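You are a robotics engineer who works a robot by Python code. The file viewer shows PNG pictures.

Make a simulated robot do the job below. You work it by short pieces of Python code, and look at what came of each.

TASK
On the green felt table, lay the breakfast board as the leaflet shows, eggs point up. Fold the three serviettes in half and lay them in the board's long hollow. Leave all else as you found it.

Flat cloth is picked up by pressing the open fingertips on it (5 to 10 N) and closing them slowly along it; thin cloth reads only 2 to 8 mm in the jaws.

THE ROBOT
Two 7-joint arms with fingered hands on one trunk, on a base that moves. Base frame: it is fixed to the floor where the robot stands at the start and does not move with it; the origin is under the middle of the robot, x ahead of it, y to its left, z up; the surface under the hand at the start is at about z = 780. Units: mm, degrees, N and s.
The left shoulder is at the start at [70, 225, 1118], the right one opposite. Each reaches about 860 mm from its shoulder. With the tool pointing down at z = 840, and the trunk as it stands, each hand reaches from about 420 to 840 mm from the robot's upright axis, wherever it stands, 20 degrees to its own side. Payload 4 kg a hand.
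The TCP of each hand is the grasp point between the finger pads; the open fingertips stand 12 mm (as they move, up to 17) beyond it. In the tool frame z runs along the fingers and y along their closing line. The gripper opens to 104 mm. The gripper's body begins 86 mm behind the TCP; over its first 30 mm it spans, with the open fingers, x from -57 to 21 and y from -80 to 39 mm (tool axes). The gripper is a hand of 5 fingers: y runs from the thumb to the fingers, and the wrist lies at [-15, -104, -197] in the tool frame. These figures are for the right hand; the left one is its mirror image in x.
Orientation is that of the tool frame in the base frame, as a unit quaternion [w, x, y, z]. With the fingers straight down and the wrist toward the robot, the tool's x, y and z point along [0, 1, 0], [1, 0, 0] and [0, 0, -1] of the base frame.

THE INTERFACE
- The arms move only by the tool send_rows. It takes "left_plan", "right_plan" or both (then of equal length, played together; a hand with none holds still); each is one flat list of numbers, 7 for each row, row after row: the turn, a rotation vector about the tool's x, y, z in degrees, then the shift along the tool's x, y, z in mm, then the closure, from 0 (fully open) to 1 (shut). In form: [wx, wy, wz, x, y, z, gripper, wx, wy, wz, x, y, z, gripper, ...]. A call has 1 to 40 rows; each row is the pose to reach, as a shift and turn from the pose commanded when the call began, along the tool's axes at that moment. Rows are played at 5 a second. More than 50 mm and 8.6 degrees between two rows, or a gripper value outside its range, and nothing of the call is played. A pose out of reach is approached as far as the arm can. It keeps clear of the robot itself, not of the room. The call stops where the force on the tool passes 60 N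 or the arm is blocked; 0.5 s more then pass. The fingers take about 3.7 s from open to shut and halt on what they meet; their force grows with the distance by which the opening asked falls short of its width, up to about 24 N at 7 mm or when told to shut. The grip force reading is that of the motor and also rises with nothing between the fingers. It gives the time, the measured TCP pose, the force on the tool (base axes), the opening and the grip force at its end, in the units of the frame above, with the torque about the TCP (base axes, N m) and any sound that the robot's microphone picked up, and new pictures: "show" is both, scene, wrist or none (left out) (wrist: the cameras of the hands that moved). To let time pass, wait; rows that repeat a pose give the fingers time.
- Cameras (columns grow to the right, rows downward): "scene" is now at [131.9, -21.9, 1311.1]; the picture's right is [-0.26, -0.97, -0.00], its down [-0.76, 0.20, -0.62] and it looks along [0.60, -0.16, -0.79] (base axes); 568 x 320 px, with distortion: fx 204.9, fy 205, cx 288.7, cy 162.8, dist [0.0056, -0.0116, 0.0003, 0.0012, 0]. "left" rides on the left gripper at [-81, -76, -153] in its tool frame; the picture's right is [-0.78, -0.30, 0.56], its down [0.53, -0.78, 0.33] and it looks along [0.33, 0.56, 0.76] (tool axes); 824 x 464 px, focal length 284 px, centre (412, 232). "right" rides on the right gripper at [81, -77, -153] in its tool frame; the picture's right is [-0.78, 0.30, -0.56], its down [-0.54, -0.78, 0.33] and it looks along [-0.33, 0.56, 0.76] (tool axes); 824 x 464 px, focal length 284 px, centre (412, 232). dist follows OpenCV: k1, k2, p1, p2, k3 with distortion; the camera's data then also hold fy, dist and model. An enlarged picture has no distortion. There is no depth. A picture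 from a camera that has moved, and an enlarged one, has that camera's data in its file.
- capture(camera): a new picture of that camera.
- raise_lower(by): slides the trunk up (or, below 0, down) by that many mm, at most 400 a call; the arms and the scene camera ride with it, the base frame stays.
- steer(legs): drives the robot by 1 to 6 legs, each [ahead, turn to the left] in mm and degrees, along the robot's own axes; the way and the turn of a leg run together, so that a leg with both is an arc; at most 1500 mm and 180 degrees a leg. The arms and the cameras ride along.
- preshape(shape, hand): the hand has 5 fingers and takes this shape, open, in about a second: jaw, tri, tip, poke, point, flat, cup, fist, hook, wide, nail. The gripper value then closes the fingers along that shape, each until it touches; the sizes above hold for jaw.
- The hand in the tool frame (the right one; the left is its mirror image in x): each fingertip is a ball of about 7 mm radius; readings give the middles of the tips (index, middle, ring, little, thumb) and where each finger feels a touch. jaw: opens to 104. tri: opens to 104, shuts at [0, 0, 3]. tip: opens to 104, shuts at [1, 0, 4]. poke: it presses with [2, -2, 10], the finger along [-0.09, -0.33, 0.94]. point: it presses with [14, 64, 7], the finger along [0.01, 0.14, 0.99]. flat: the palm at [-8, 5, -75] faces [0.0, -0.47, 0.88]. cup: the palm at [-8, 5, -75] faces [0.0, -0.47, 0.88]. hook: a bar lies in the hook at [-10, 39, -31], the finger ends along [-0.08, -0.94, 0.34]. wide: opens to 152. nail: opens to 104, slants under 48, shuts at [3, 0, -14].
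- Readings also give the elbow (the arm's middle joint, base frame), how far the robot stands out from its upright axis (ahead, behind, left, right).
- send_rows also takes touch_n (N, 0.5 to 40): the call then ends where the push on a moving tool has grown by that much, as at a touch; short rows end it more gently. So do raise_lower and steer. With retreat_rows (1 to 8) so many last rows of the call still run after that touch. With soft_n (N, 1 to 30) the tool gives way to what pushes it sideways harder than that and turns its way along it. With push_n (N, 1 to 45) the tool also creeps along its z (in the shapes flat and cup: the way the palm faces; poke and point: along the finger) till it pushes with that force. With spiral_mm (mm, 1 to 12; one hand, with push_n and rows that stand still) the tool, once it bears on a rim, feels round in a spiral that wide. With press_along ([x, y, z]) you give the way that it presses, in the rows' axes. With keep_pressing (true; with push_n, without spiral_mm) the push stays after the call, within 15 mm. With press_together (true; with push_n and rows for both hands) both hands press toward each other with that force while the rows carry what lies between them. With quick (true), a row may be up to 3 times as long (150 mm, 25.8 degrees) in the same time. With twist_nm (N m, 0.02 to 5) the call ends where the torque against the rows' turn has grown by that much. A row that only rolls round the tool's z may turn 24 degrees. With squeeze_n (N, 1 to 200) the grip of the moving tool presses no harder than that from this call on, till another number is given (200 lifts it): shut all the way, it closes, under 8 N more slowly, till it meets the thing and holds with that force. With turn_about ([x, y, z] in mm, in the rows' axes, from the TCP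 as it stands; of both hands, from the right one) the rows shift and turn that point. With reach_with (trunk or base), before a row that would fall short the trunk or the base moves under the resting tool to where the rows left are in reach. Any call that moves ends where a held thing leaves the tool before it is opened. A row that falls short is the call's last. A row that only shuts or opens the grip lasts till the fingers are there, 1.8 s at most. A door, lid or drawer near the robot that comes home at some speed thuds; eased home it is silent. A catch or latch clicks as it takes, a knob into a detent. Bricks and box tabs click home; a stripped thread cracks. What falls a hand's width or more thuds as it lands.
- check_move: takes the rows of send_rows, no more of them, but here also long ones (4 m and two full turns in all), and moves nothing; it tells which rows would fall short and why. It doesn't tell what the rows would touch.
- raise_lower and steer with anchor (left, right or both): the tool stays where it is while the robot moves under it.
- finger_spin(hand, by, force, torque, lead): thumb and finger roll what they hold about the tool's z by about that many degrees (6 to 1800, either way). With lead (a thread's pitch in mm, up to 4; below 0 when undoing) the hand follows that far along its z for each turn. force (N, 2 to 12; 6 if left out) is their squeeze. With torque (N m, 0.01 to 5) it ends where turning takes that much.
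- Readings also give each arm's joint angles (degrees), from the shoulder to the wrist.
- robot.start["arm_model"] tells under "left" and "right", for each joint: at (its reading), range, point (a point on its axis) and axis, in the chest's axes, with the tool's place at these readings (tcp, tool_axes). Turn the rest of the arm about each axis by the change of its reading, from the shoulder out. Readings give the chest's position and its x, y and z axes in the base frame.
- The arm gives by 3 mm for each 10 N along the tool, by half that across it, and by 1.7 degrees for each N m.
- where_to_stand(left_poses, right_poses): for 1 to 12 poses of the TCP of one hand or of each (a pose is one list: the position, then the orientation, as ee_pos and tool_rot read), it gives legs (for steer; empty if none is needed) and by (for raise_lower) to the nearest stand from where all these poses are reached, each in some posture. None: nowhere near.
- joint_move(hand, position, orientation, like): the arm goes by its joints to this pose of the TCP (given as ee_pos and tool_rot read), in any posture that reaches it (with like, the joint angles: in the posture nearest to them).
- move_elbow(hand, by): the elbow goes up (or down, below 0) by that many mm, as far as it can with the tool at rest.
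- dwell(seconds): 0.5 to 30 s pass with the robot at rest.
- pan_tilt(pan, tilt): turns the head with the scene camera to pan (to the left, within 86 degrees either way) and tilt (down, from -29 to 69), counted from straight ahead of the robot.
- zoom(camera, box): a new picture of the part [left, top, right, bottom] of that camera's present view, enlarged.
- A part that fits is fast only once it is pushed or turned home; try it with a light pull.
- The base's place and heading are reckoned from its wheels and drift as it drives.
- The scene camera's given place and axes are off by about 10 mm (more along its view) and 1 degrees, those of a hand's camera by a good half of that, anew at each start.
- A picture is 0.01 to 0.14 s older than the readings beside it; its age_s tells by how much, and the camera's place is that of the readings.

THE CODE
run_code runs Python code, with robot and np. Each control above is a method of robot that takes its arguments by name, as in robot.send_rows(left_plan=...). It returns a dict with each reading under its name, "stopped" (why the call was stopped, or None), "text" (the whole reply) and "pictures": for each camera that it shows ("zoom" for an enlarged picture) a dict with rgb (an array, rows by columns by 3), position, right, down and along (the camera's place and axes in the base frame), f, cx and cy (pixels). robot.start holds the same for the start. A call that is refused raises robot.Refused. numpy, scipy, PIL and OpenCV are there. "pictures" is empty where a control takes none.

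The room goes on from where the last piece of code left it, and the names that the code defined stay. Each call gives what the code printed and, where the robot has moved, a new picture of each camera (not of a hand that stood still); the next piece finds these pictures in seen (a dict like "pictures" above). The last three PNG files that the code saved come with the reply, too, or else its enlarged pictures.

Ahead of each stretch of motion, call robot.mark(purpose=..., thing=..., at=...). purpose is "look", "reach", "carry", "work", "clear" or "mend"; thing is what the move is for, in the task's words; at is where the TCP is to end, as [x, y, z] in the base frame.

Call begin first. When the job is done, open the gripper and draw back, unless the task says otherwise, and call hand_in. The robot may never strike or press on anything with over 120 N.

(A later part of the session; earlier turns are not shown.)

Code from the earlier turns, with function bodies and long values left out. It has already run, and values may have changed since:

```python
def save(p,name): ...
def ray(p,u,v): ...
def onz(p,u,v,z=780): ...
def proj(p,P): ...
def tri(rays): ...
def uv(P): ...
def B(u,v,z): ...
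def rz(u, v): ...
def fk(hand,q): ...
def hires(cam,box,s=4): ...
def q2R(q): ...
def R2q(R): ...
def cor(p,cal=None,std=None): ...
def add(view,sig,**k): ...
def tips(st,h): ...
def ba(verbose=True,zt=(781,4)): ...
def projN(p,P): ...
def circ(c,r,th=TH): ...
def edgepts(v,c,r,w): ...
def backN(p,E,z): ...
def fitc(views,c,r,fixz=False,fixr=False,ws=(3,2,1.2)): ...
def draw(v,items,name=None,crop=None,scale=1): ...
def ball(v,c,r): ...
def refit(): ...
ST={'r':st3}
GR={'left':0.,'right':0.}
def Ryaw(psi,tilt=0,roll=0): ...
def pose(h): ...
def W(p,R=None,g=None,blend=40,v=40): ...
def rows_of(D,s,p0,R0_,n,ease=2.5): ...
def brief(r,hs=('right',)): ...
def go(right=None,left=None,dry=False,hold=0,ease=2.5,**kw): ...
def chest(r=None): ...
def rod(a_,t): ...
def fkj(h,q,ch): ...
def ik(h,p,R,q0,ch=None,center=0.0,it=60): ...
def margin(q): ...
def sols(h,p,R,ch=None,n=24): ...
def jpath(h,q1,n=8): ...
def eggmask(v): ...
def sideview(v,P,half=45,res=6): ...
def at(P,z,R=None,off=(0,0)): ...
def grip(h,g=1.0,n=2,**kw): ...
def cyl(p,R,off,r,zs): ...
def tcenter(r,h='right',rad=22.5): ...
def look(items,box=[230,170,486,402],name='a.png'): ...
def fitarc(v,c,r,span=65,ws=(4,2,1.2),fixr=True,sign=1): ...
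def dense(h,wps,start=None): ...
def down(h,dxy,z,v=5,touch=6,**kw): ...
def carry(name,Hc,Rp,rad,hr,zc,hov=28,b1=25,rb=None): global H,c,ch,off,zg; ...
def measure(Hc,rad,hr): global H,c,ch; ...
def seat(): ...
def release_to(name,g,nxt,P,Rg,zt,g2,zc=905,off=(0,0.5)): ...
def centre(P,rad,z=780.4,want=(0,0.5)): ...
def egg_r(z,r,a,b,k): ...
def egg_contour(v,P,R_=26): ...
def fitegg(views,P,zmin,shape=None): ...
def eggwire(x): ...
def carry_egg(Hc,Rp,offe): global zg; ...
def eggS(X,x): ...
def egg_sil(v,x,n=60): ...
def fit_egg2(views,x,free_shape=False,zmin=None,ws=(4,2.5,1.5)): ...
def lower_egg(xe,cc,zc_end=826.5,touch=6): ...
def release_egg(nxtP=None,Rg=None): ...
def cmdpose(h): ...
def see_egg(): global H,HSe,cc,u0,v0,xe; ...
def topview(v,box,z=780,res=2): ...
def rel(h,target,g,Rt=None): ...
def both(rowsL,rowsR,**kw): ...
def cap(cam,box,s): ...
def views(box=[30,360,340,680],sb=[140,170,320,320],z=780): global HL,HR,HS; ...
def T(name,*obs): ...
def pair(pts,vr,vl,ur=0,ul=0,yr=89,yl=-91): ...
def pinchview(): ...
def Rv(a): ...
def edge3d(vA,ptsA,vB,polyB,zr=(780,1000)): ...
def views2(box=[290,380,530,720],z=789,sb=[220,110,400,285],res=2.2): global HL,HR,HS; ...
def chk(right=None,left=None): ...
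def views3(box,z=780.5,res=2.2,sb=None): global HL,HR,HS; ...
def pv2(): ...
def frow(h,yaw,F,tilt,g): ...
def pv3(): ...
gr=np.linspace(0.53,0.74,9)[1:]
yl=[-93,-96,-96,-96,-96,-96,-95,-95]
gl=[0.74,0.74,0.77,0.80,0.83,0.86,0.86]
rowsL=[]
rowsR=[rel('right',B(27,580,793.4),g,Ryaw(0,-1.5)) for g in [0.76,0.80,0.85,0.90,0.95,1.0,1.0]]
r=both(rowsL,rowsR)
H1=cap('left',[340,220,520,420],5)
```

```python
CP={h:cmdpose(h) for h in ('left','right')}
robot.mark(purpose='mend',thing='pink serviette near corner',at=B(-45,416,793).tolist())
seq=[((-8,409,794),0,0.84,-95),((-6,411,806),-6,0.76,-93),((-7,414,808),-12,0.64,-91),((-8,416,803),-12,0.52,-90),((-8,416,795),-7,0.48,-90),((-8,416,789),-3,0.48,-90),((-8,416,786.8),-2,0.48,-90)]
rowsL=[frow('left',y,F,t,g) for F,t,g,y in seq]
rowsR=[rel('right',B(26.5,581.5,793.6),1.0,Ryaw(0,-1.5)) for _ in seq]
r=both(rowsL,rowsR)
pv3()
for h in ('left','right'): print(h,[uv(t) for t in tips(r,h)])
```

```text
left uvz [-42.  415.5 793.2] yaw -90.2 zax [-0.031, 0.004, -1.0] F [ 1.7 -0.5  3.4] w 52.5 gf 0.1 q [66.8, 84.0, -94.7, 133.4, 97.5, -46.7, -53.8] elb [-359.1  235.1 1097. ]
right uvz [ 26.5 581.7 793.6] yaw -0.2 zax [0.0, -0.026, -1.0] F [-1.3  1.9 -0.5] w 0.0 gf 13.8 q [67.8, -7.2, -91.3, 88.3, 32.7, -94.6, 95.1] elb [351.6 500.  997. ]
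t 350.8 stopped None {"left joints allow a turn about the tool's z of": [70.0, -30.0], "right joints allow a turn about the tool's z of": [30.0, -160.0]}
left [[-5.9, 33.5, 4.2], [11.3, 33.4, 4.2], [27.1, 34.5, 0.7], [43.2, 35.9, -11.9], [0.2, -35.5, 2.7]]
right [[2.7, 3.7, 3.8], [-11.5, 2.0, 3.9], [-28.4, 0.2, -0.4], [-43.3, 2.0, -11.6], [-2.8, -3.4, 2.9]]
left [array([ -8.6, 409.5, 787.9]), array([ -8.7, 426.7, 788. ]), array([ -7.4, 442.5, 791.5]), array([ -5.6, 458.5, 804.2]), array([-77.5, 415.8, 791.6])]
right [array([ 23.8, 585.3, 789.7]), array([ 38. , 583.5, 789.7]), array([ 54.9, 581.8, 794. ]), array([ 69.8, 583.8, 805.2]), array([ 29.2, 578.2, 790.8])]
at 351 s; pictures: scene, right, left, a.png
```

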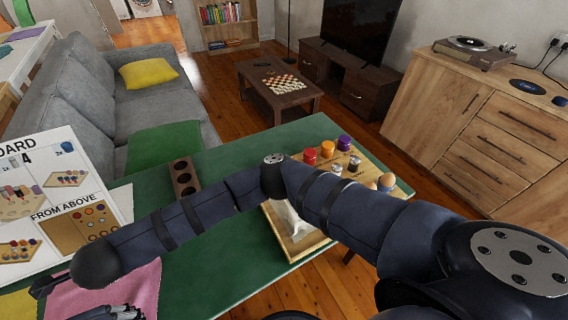

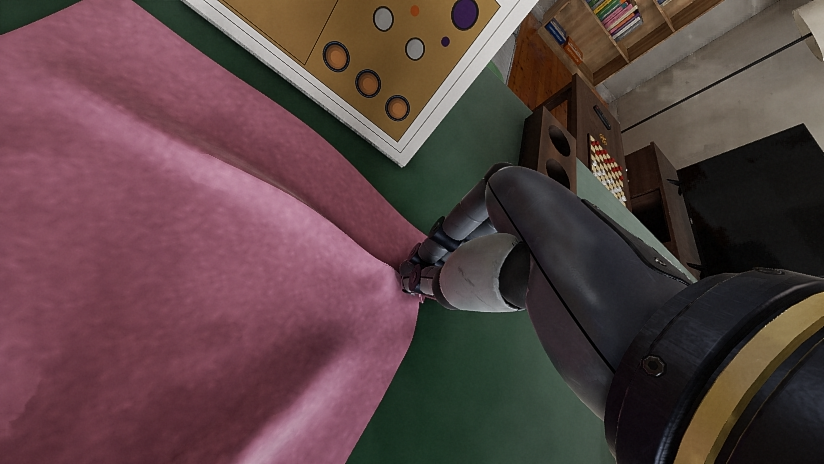

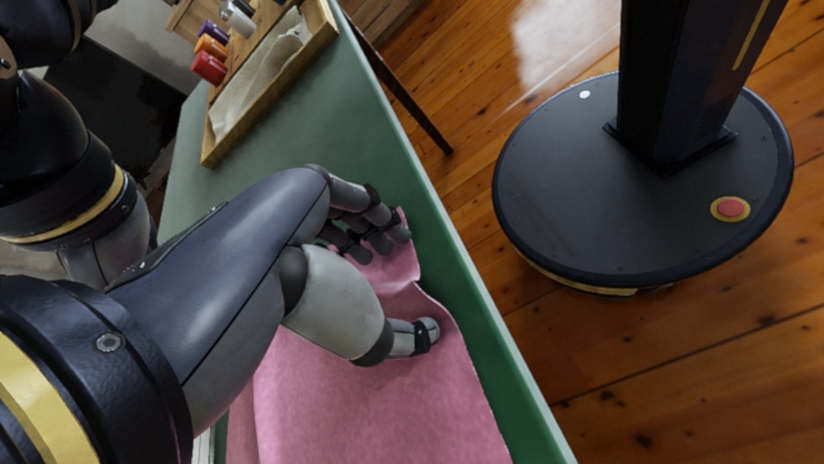

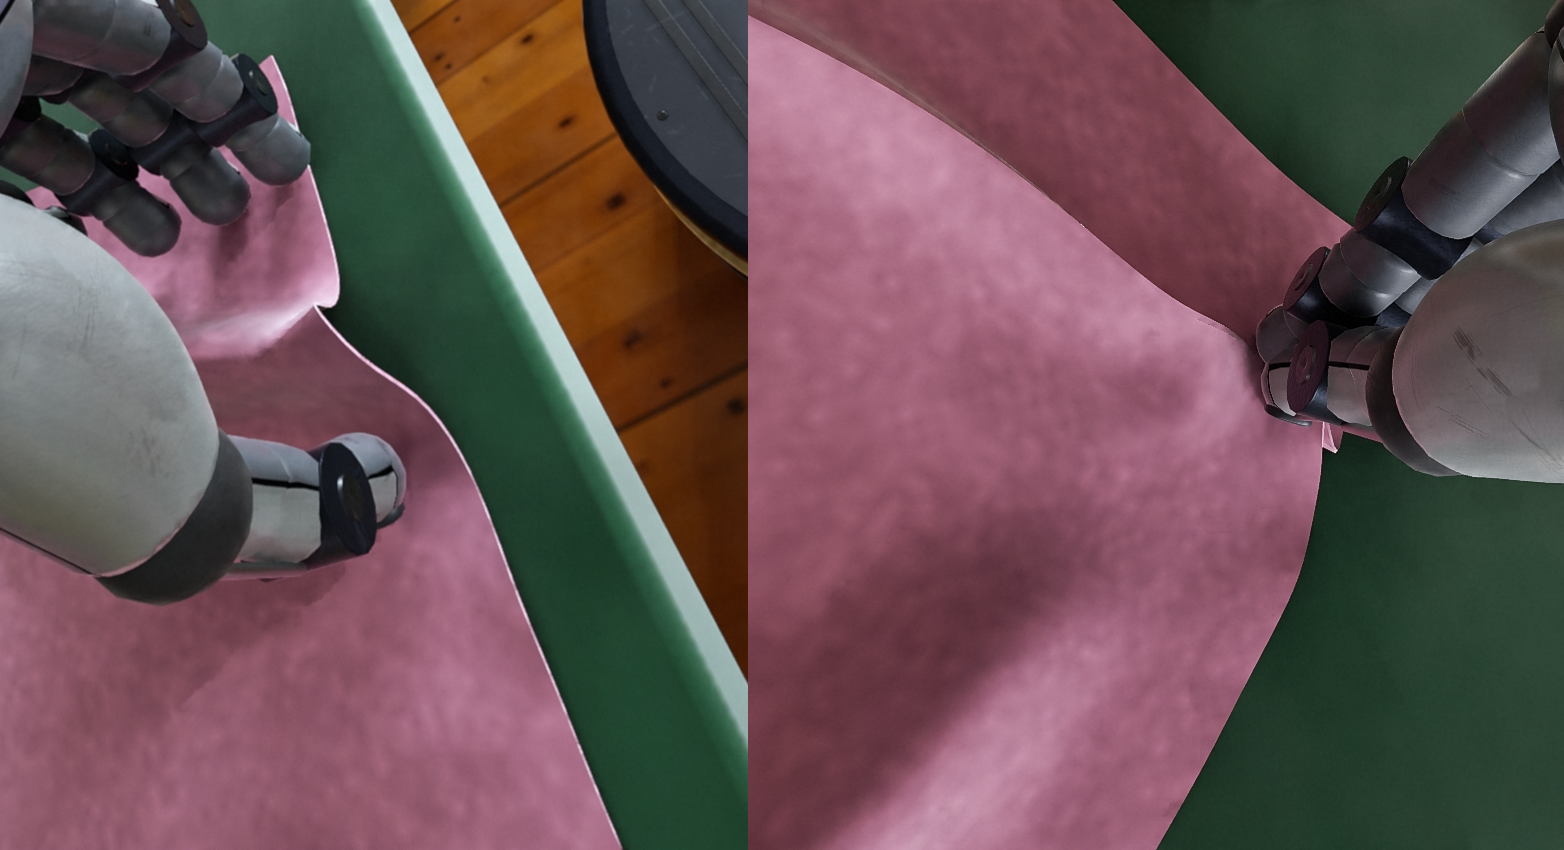

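```python
CP={h:cmdpose(h) for h in ('left','right')}
robot.mark(purpose='reach',thing='pink serviette near corner',at=B(-42,416,793).tolist())
seq=[(-12,786.9,0.53),(-16,786.9,0.58),(-20,787.0,0.63),(-24,787.2,0.68),(-27,787.8,0.74),(-29,788.5,0.80),(-31,789,0.86),(-33,789.2,0.93),(-35,789.2,1.0),(-35,789.2,1.0)]
rowsL=[frow('left',-90,(u_,416,z),-1.5,g) for u_,z,g in seq]
r=both(rowsL,None)
pv3()
for h in ('left','right'): print(h,[uv(t) for t in tips(r,h)])
```

```text
left uvz [-41.8 416.  793.1] yaw -90.2 zax [-0.022, -0.001, -1.0] F [1.  0.9 2.8] w 8.5 gf 13.7 q [66.5, 84.0, -94.5, 133.1, 98.6, -46.7, -54.6] elb [-359.1  235.1 1097. ]
right uvz [ 26.2 581.9 793.4] yaw -0.2 zax [0.0, -0.026, -1.0] F [-1.3  1.7 -0.5] w 0.0 gf 14.2 q [67.8, -7.2, -91.3, 88.3, 32.7, -94.6, 95.1] elb [351.6 500.  997. ]
t 353.8 stopped None {"left joints allow a turn about the tool's z of": [80.0, -30.0]}
left [[-5.2, 10.3, 3.3], [10.7, 9.6, 2.3], [28.0, 8.5, 1.0], [43.4, 11.1, -12.1], [-0.2, 0.4, -1.6]]
right [[2.7, 3.7, 3.8], [-11.5, 2.0, 3.9], [-28.4, 0.2, -0.4], [-43.3, 2.0, -11.6], [-2.8, -3.4, 2.9]]
left [array([-31.6, 410.7, 789.6]), array([-32.2, 426.6, 790.6]), array([-33.2, 443.9, 791.9]), array([-30.3, 459.3, 804.9]), array([-41.3, 415.8, 794.7])]
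right [array([ 23.5, 585.5, 789.5]), array([ 37.7, 583.8, 789.5]), array([ 54.6, 582. , 793.8]), array([ 69.5, 584. , 805. ]), array([ 29. , 578.4, 790.6])]
at 354 s; pictures: scene, left, a.png
```

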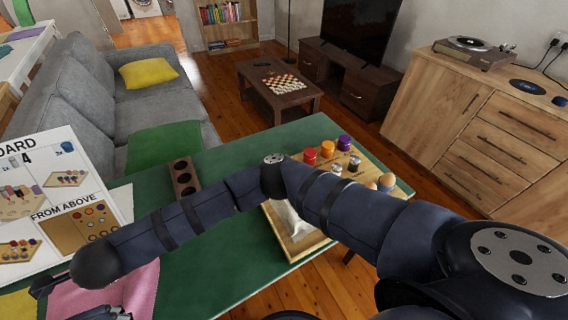

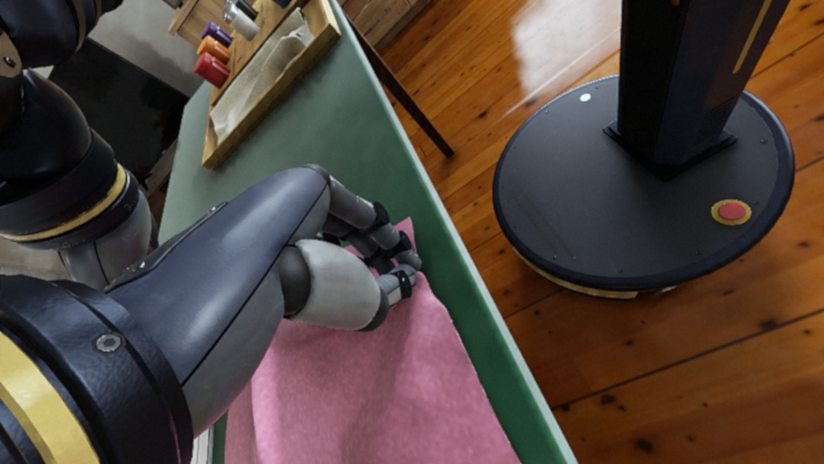

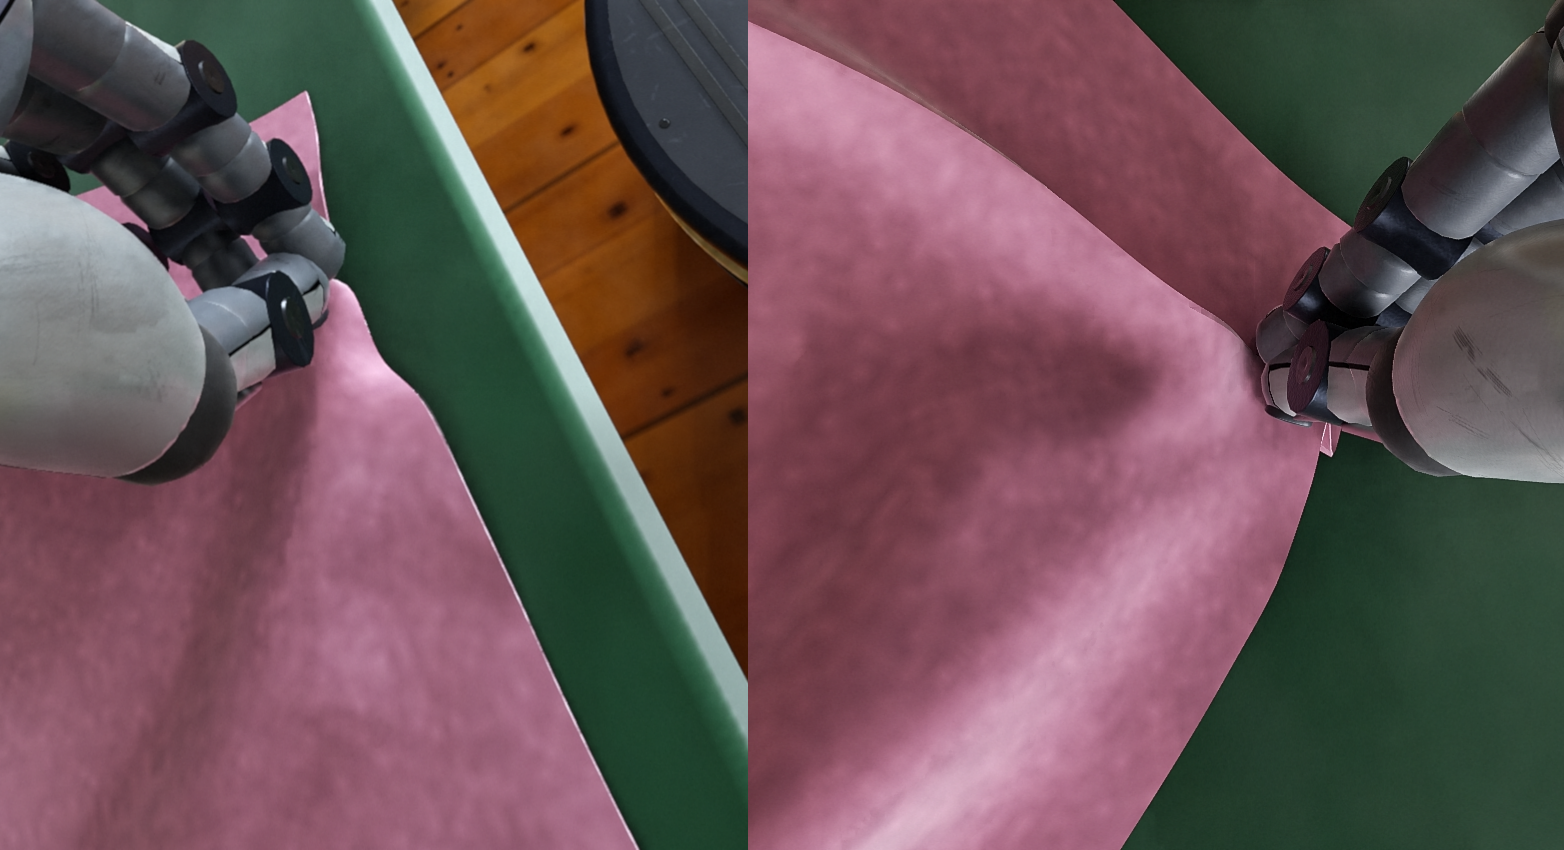

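```python
robot.mark(purpose='carry',thing='pink serviette',at=B(0,420,840).tolist())
r=go(left=[W(B(-40,417,812),blend=10,v=14),W(B(-28,420,838),Ryaw(-90),v=18)],right=[W(B(27,581,812),blend=10,v=14),W(B(36,581,845),Ryaw(0),v=18)])
pv3()
HS=cap('scene',[20,170,220,320],5); save(HS,'b.png')
for h in ('left','right'): print(h,r[h+'_fingertips'])
```

```text
right uvz [ 35.8 581.5 845.5] yaw -0.2 zax [0.0, -0.003, -1.0] F [ 0.4 -0.2 -2.5] w 0.0 gf 2.9 q [71.5, -5.9, -86.9, 93.9, 34.9, -100.6, 94.1] elb [ 358.4  509.1 1017. ]
left uvz [-27.  419.7 837.8] yaw -90.2 zax [-0.004, -0.002, -1.0] F [ 0.4 -0.2  0.7] w 4.0 gf 14.0 q [70.5, 84.3, -89.4, 136.4, 102.7, -51.5, -49.9] elb [-359.3  236.  1102. ]
t 355.9 stopped None {"left joints allow a turn about the tool's z of": [80.0, -20.0], "right joints allow a turn about the tool's z of": [50.0, -170.0]}
left [[-6.4, 9.3, 3.4], [10.6, 8.5, 2.9], [28.6, 5.3, 0.3], [42.0, 7.6, -12.0], [-0.4, 2.7, -0.7]]
right [[6.0, 1.7, 4.0], [-11.0, 2.4, 3.5], [-28.1, 3.9, 0.5], [-43.2, 6.6, -12.1], [-1.3, -5.1, 2.4]]
at 360 s; pictures: scene, right, left, a.png, b.png
```

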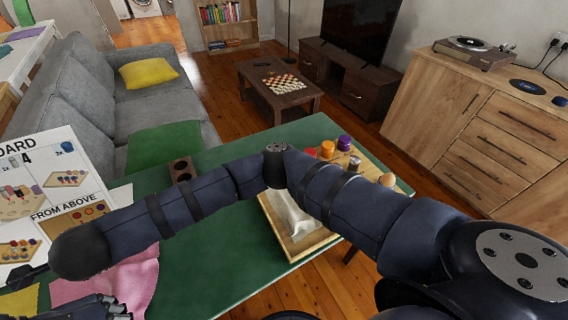

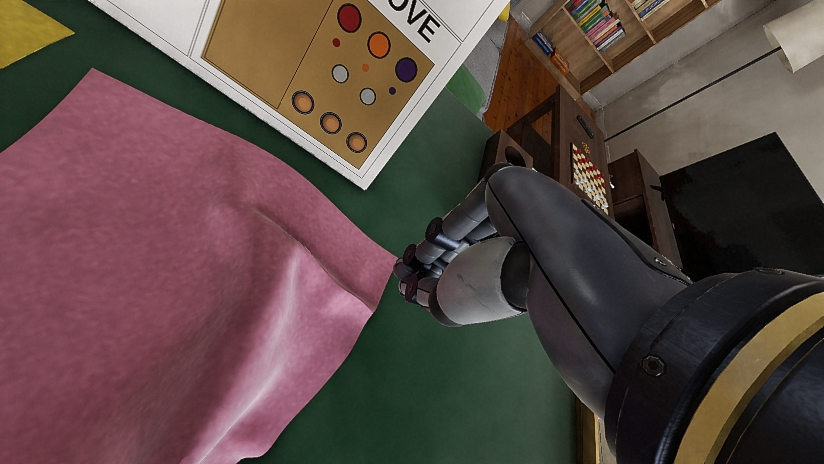

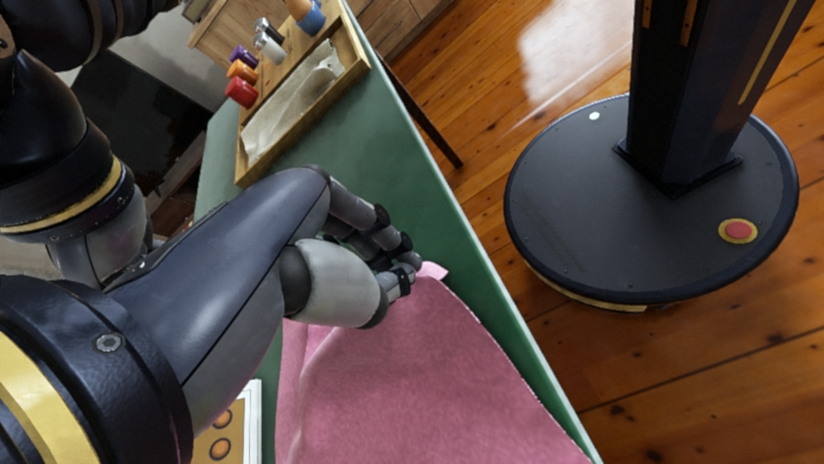

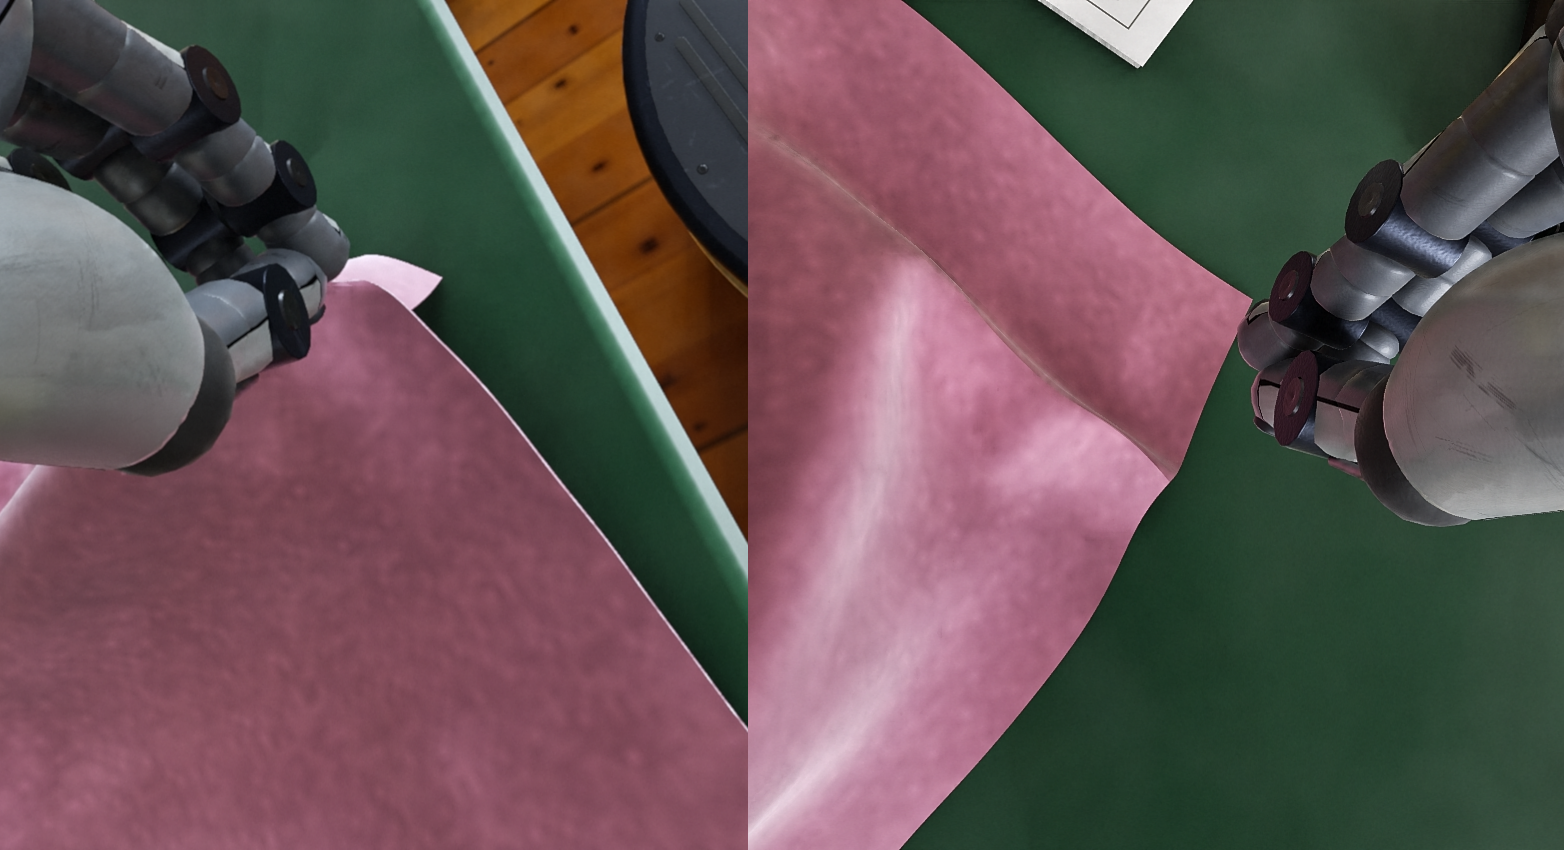

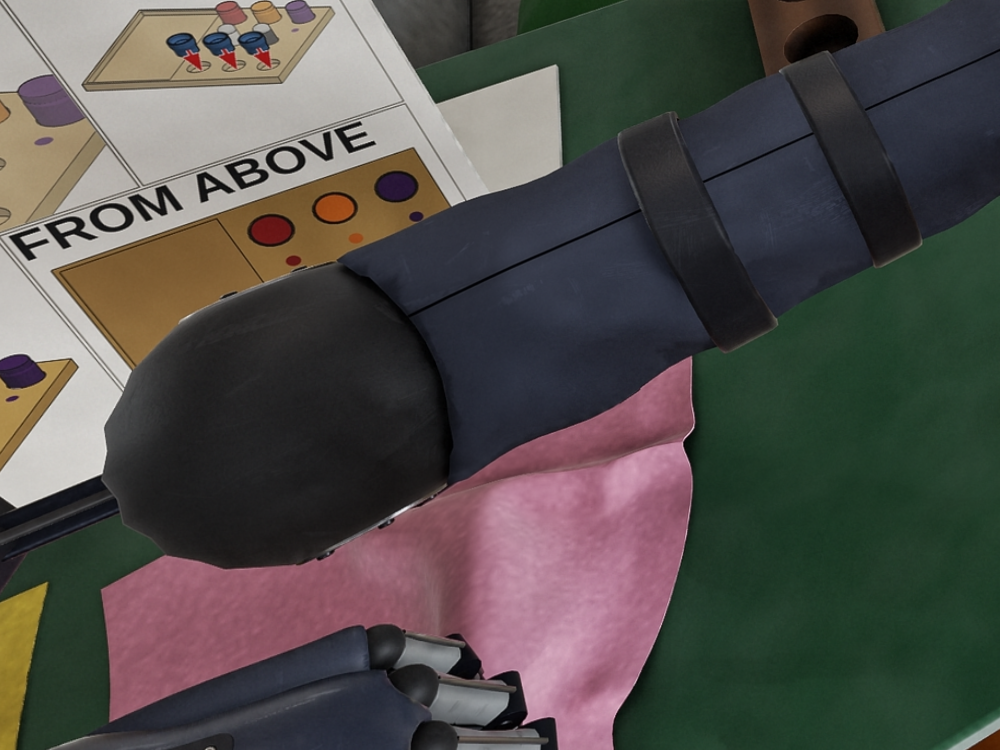

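```python
views3([-140,370,80,670],res=2.4,sb=[60,220,200,320])
H2=cap('right',[250,170,490,420],3.4)
print(uv(onz(cor(H2),504,300,781)),uv(onz(cor(H2),430,478,781)))
```

```text
[ 48.2 621.4 781. ] [ 46.4 569.2 781. ]
at 362 s; pictures: a.png, b.png
```

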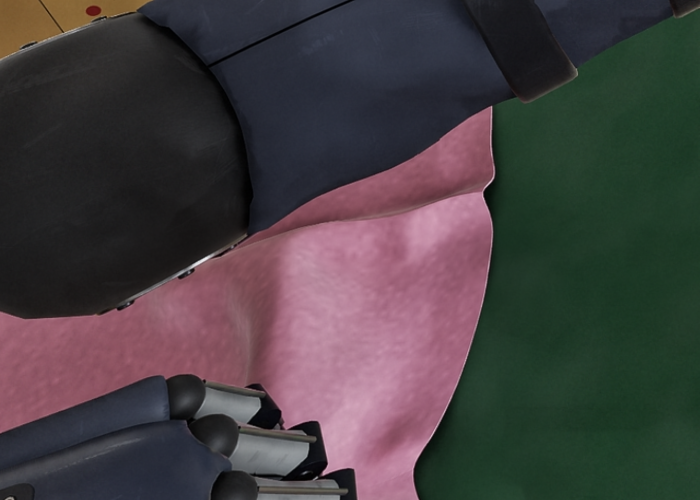

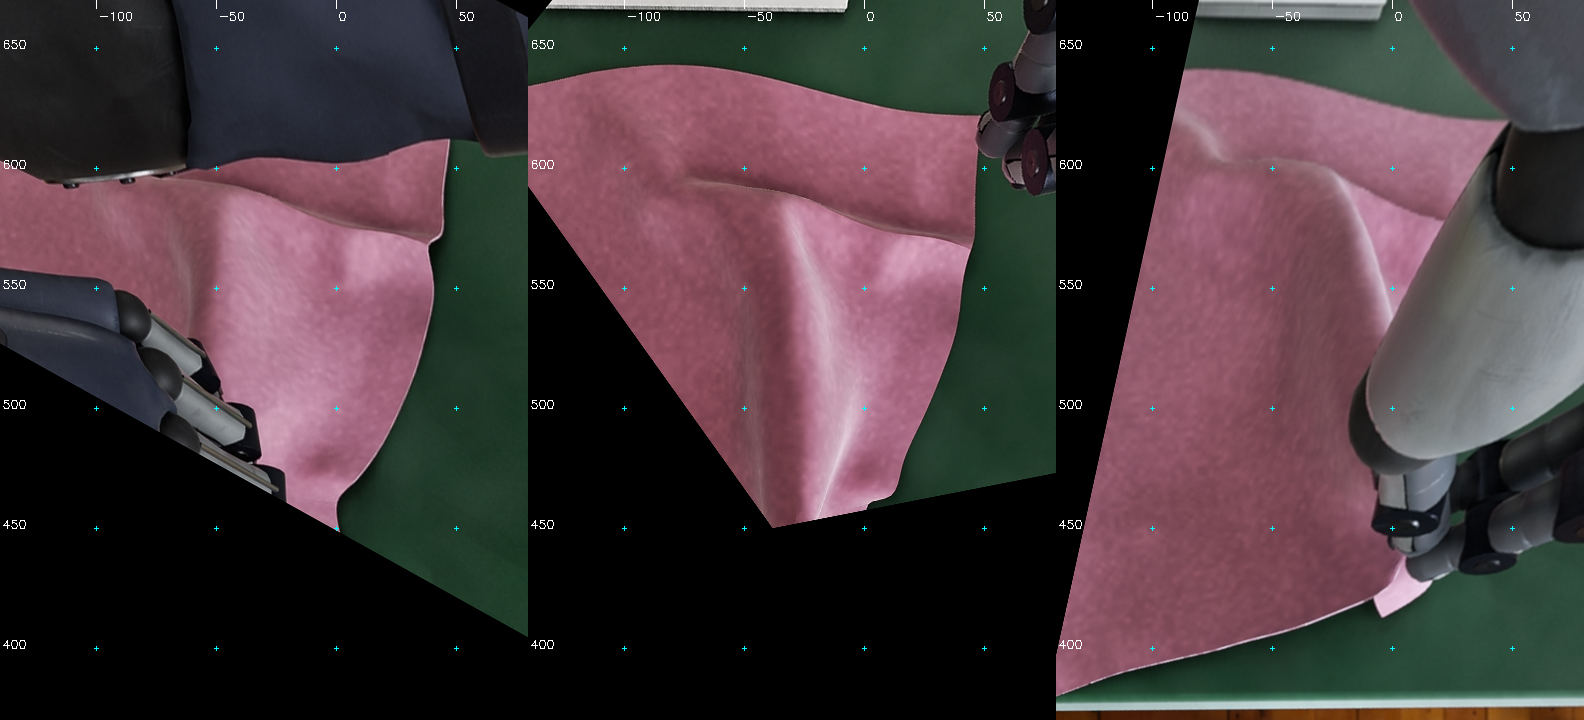

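```python
def ipose(h,yaw,F,tilt,g,roll=0):
    sx=1 if h=='right' else -1
    R=Ryaw(yaw,tilt,-sx*roll); return B(*F)-R@np.array([6.2*sx,59-52*g,4.0]),R
def irow(h,yaw,F,tilt,g,roll=0):
    p,R=ipose(h,yaw,F,tilt,g,roll); return rel(h,p,g,R)
robot.mark(purpose='mend',thing='pink serviette far corner',at=B(20,580,793).tolist())
p,R=ipose('right',-30,(42,615.5,797),-2.5,0.4,4)
r=go(right=[W(p+np.array([0,0,22]),R,0.45,blend=12,v=14),W(p,R,0.4,v=14)])
CP={h:cmdpose(h) for h in ('left','right')}
seq=[(42,615.5,790),(42,615.5,786.8),(42.5,620,786.8),(43,625,786.8),(43.5,630,786.8),(43.5,631,786.8),(40.5,627.5,786.8),(37.5,624,786.8),(34.5,620.5,786.8),(31.5,617,786.8),(29,614,786.8)]
r=both(None,[irow('right',-30,F,-2.5,0.4,4) for F in seq])
H2=cap('right',[290,170,490,400],4.2); save(H2,'a.png')
print([uv(t) for t in tips(r,'right')])
```

```text
right uvz [ 27.8 580.2 802.7] yaw -30.1 zax [0.037, -0.075, -0.997] F [-0.7  1.2 -0.9] w 61.6 gf 0.1 q [71.0, -18.0, -91.8, 72.5, 43.2, -109.0, 116.2] elb [ 291.3  489.1 1019. ]
t 365.3 stopped None {"right joints allow a turn about the tool's z of": [0.0, -180.0]}
left uvz [-27.1 419.8 837.8] yaw -90.2 zax [-0.004, -0.002, -1.0] F [ 0.4 -0.7  0.2] w 3.9 gf 14.1 q [70.5, 84.3, -89.5, 136.4, 102.8, -51.4, -50.0] elb [-359.3  236.  1103. ]
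right uvz [ 18.9 583.4 793.8] yaw -30.3 zax [0.04, -0.065, -0.997] F [2.8 1.9 0.9] w 61.8 gf 6.7 q [70.0, -20.0, -92.4, 68.7, 41.7, -107.6, 115.5] elb [ 280.8  482.1 1014.9]
t 368.0 stopped None {'right_touch': [[9.9, 46.0, 11.6], None, None, None, None], 'right hand out of reach, approached as far as the arm can': "row 11 (row 11: the arm would meet the robot's body; short by 5.0 mm and 0.0 degrees)", "right joints allow a turn about the tool's z of": [0.0, -170.0]}
left [[-6.4, 9.3, 3.4], [11.4, 5.8, 2.7], [28.1, 5.5, 1.1], [42.0, 7.6, -12.0], [-0.4, 2.7, -0.7]]
right [[7.1, 41.6, 4.6], [-10.5, 37.3, 3.7], [-27.7, 35.7, 0.9], [-41.9, 36.8, -12.2], [-0.3, -36.0, 2.8]]
[array([ 33.9, 622.5, 787.2]), array([ 46.8, 610.1, 789.5]), array([ 60.8, 600.3, 793.5]), array([ 73.1, 594.9, 807.4]), array([  1.1, 551.9, 792.3])]
at 368 s; pictures: scene, right, a.png
```

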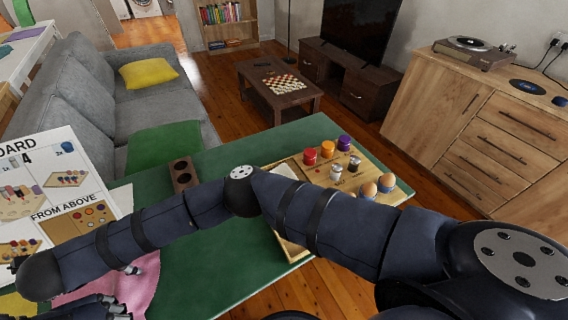

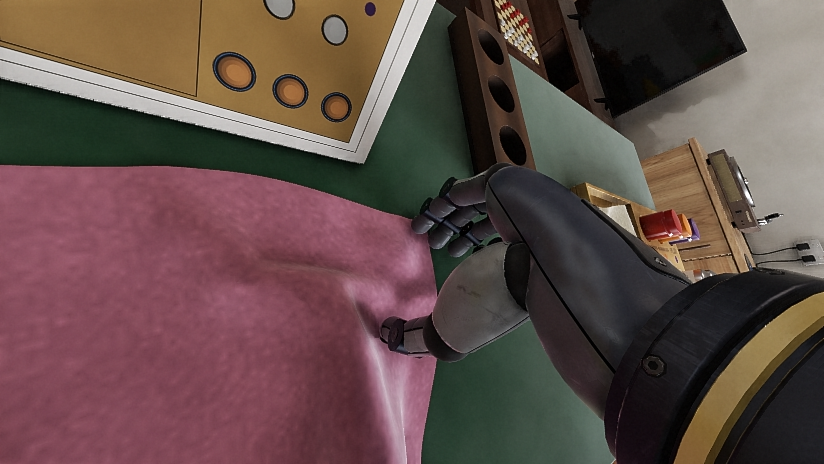

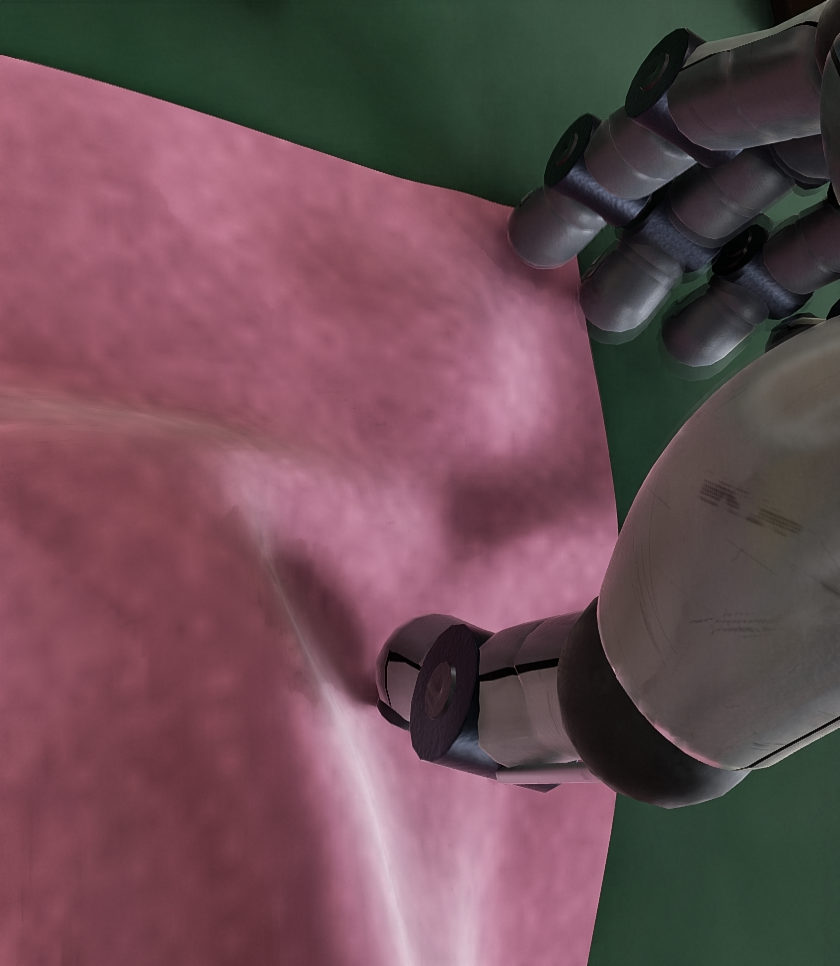

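```python
CP={h:cmdpose(h) for h in ('left','right')}
seq=[((30.5,615.5,786.9),-26),((28.5,612,786.9),-22),((26.5,608.5,786.9),-18),((24.5,605,786.9),-15),((23,602.5,786.9),-15)]
r=both(None,[irow('right',y,F,-2.5,0.4,4) for F,y in seq])
H2=cap('right',[290,170,490,400],4.2); save(H2,'a.png')
print([uv(t) for t in tips(r,'right')])
views3([-100,500,80,670],res=3)
```

```text
left uvz [-27.1 419.8 837.9] yaw -90.2 zax [-0.004, -0.002, -1.0] F [ 0.5 -0.7  0.4] w 3.9 gf 13.6 q [70.5, 84.3, -89.4, 136.4, 102.8, -51.5, -50.0] elb [-359.3  236.  1102. ]
right uvz [ 19.3 566.1 794.2] yaw -15.4 zax [0.055, -0.052, -0.997] F [2.8 3.8 1.3] w 63.3 gf 0.1 q [71.6, -15.7, -95.3, 79.6, 41.4, -103.1, 109.0] elb [ 304.4  494.6 1020. ]
t 370.0 stopped None {'right_touch': [[9.0, 42.6, 11.7], None, None, None, None], "right joints allow a turn about the tool's z of": [0.0, -170.0]}
left [[-6.4, 9.3, 3.4], [11.4, 5.8, 2.7], [28.1, 5.5, 1.1], [42.0, 7.6, -12.0], [-0.4, 2.7, -0.7]]
right [[6.1, 38.8, 3.8], [-11.1, 38.1, 3.8], [-28.6, 38.5, -0.4], [-42.6, 40.1, -12.2], [0.3, -38.7, 1.5]]
[array([ 24. , 604.9, 788.6]), array([ 40.4, 599.7, 789.8]), array([ 57.1, 595.7, 795.1]), array([ 70.3, 594.2, 807.8]), array([  8.9, 528.8, 794.1])]
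at 370 s; pictures: scene, right, a.png, b.png
```

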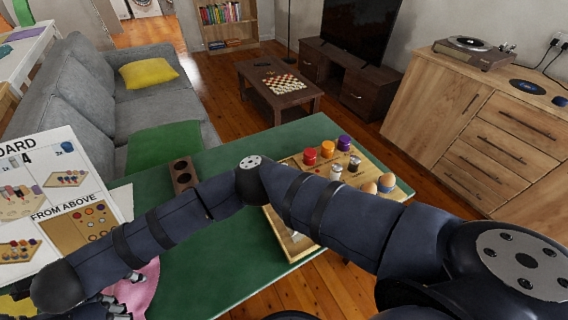

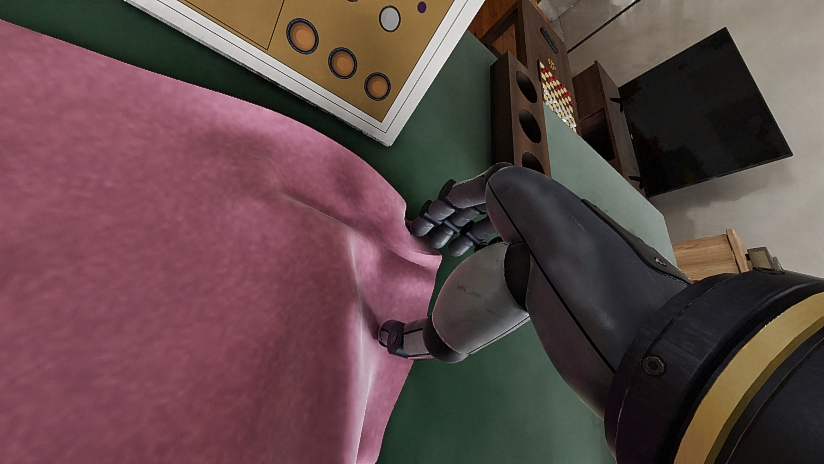

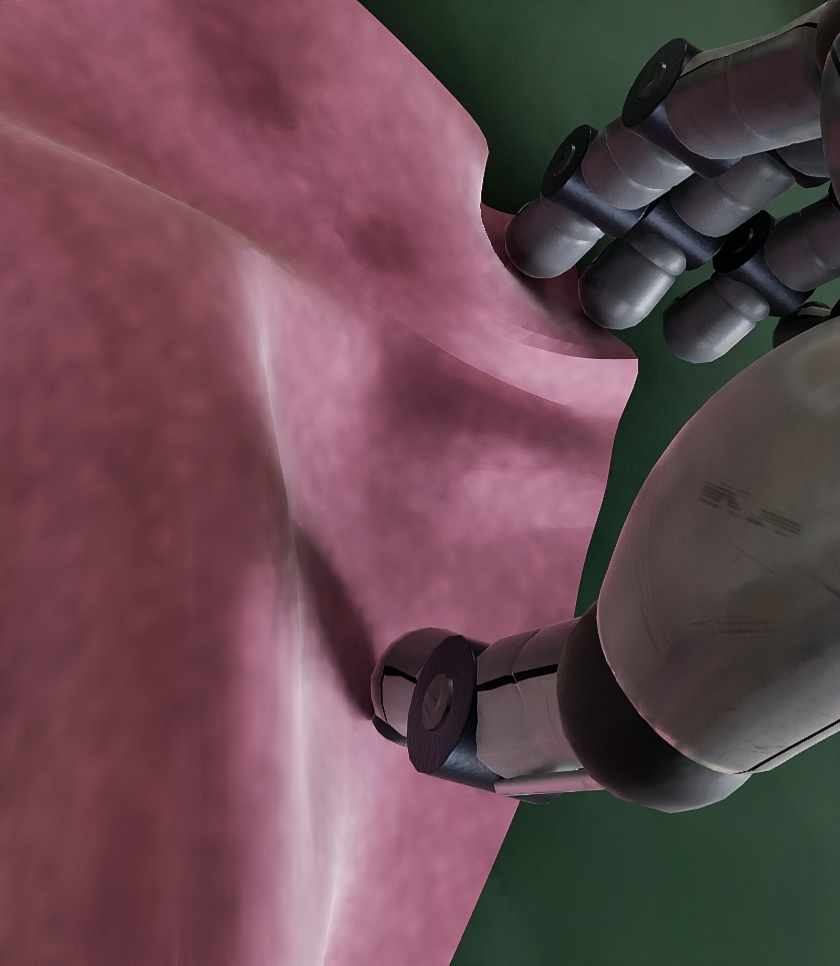

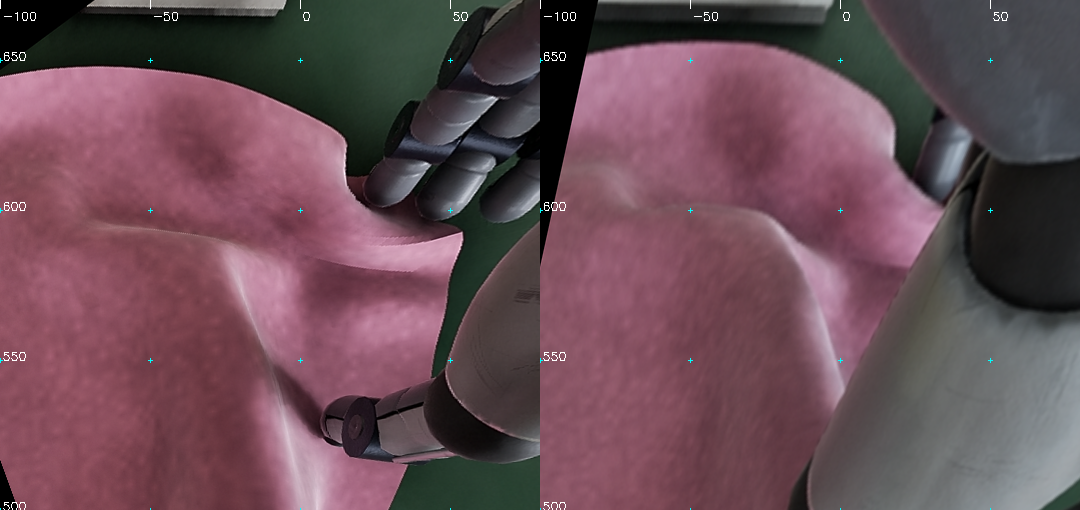

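```python
CP={h:cmdpose(h) for h in ('left','right')}
robot.mark(purpose='reach',thing='pink serviette far corner',at=B(26,594,793).tolist())
gs=[0.455,0.51,0.565,0.62,0.675,0.73,0.785,0.84,0.895,0.95,1.0,1.0]
rows=[]
for i,g in enumerate(gs):
    k=min(1,i/9)
    rows.append(irow('right',-15,(23-0.8*k,602.5-3*k,787+1.3*max(0,(i-5)/6)),-2.5+1.2*k,g,4-3*k))
r=both(None,rows)
H2=cap('right',[290,170,490,400],4.2); save(H2,'a.png')
print([uv(t) for t in tips(r,'right')])
```

```text
left uvz [-27.3 419.9 837.8] yaw -90.2 zax [-0.004, -0.002, -1.0] F [ 0.4 -0.6  0.2] w 3.9 gf 13.8 q [70.5, 84.3, -89.4, 136.4, 102.8, -51.5, -50.0] elb [-359.3  236.  1102. ]
right uvz [ 25.5 591.1 792.7] yaw -15.0 zax [0.014, -0.028, -1.0] F [0.2 0.3 0.7] w 12.5 gf 14.2 q [71.9, -12.8, -94.9, 79.8, 39.4, -99.2, 107.9] elb [ 319.5  499.7 1019. ]
t 372.9 stopped None {"right joints allow a turn about the tool's z of": [20.0, -170.0]}
left [[-6.4, 9.3, 3.4], [11.4, 5.8, 2.7], [28.1, 5.5, 1.1], [42.0, 7.6, -12.0], [-0.4, 2.7, -0.7]]
right [[5.9, 13.1, 2.5], [-10.4, 12.9, 1.9], [-27.5, 11.3, -0.6], [-41.4, 12.8, -12.2], [1.5, -1.2, -0.6]]
[array([ 23.2, 605.2, 789.8]), array([ 38.9, 600.8, 790.7]), array([ 54.9, 595. , 793.6]), array([ 68.6, 593.1, 805.5]), array([ 23.7, 590.4, 793.3])]
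at 373 s; pictures: scene, right, a.png
```

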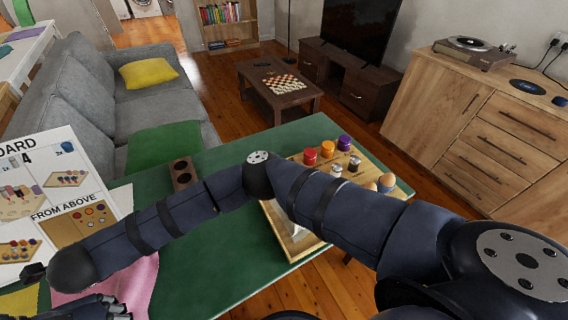

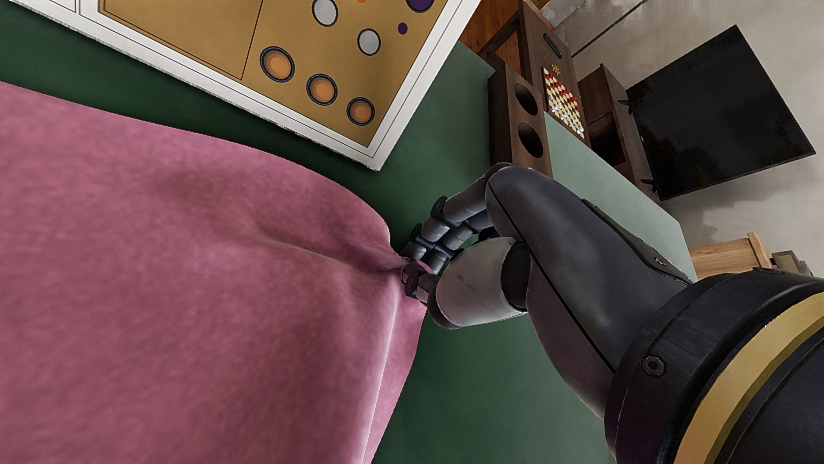

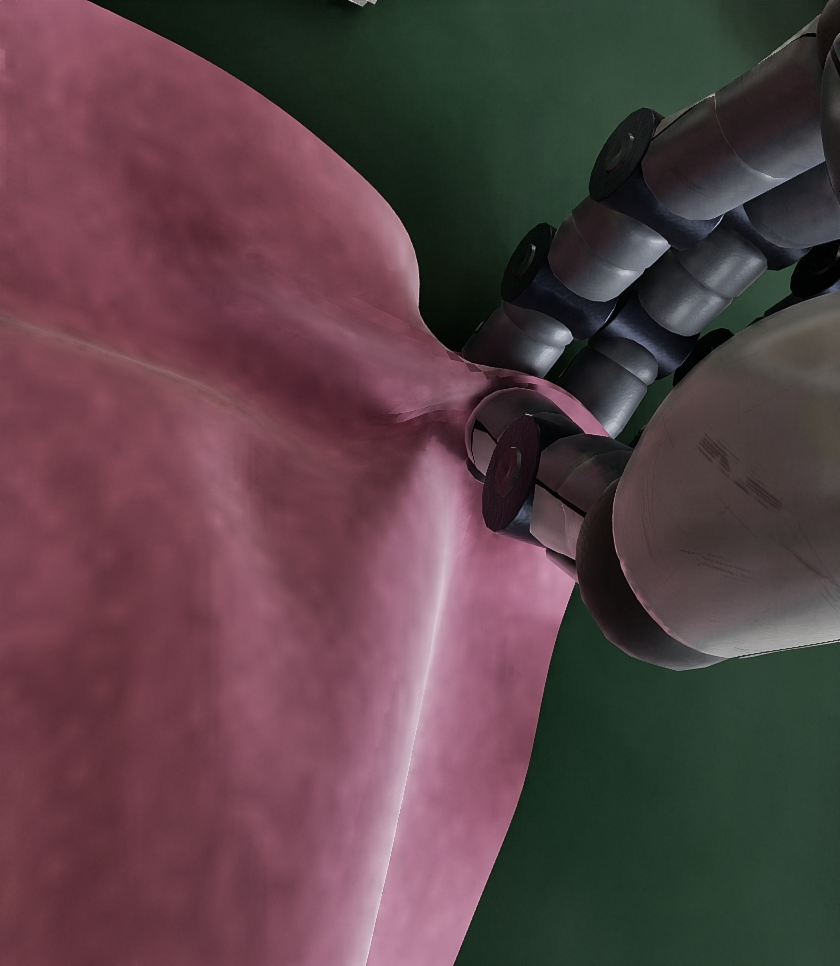

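```python
robot.mark(purpose='mend',thing='pink serviette near corner',at=B(-20,412,815).tolist())
r=go(left=[W(B(-42,419,818),g=1.0,blend=10,v=14),W(B(-52,418,800),g=1.0,v=12)])
CP={h:cmdpose(h) for h in ('left','right')}
r=both([rel('left',B(*p),g,Ryaw(-90,t)) for p,g,t in [((-52,418,801),0.9,0),((-50,418,805),0.78,0),((-46,417,812),0.66,-1),((-38,415,818),0.54,-2),((-30,413,818),0.44,-2.5)]],None)
H1=cap('left',[320,170,540,420],3.8); save(H1,'a.png')
views3([-120,360,80,620],res=2.8)
```

```text
left uvz [-52.  417.9 799.9] yaw -90.2 zax [-0.004, -0.002, -1.0] F [1.3 1.4 1.6] w 3.9 gf 13.9 q [65.6, 86.1, -92.3, 132.0, 103.2, -47.7, -59.4] elb [-360.4  224.4 1101. ]
t 374.6 stopped None {"left joints allow a turn about the tool's z of": [70.0, -40.0]}
left uvz [-30.4 412.7 818. ] yaw -90.2 zax [-0.038, 0.001, -0.999] F [ 1.2  2.1 -0.3] w 54.5 gf 0.0 q [67.3, 83.9, -90.3, 136.9, 97.2, -50.0, -48.2] elb [-358.6  237.3 1098. ]
right uvz [ 25.5 590.8 793. ] yaw -15.0 zax [0.014, -0.028, -1.0] F [0.3 0.4 0.9] w 9.2 gf 14.2 q [71.9, -12.8, -94.9, 79.8, 39.5, -99.2, 107.9] elb [ 319.5  499.7 1019. ]
t 376.5 stopped None {"left joints allow a turn about the tool's z of": [40.0, -20.0]}
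left [[-6.2, 35.6, 4.6], [11.4, 36.4, 3.2], [27.6, 36.1, 0.1], [43.4, 37.9, -12.3], [-0.4, -35.5, 3.2]]
right [[6.2, 13.2, 3.7], [-11.0, 11.5, 2.8], [-28.7, 7.3, 0.4], [-42.8, 10.5, -12.0], [1.2, 0.1, 0.7]]
at 376 s; pictures: scene, right, left, a.png, b.png
```

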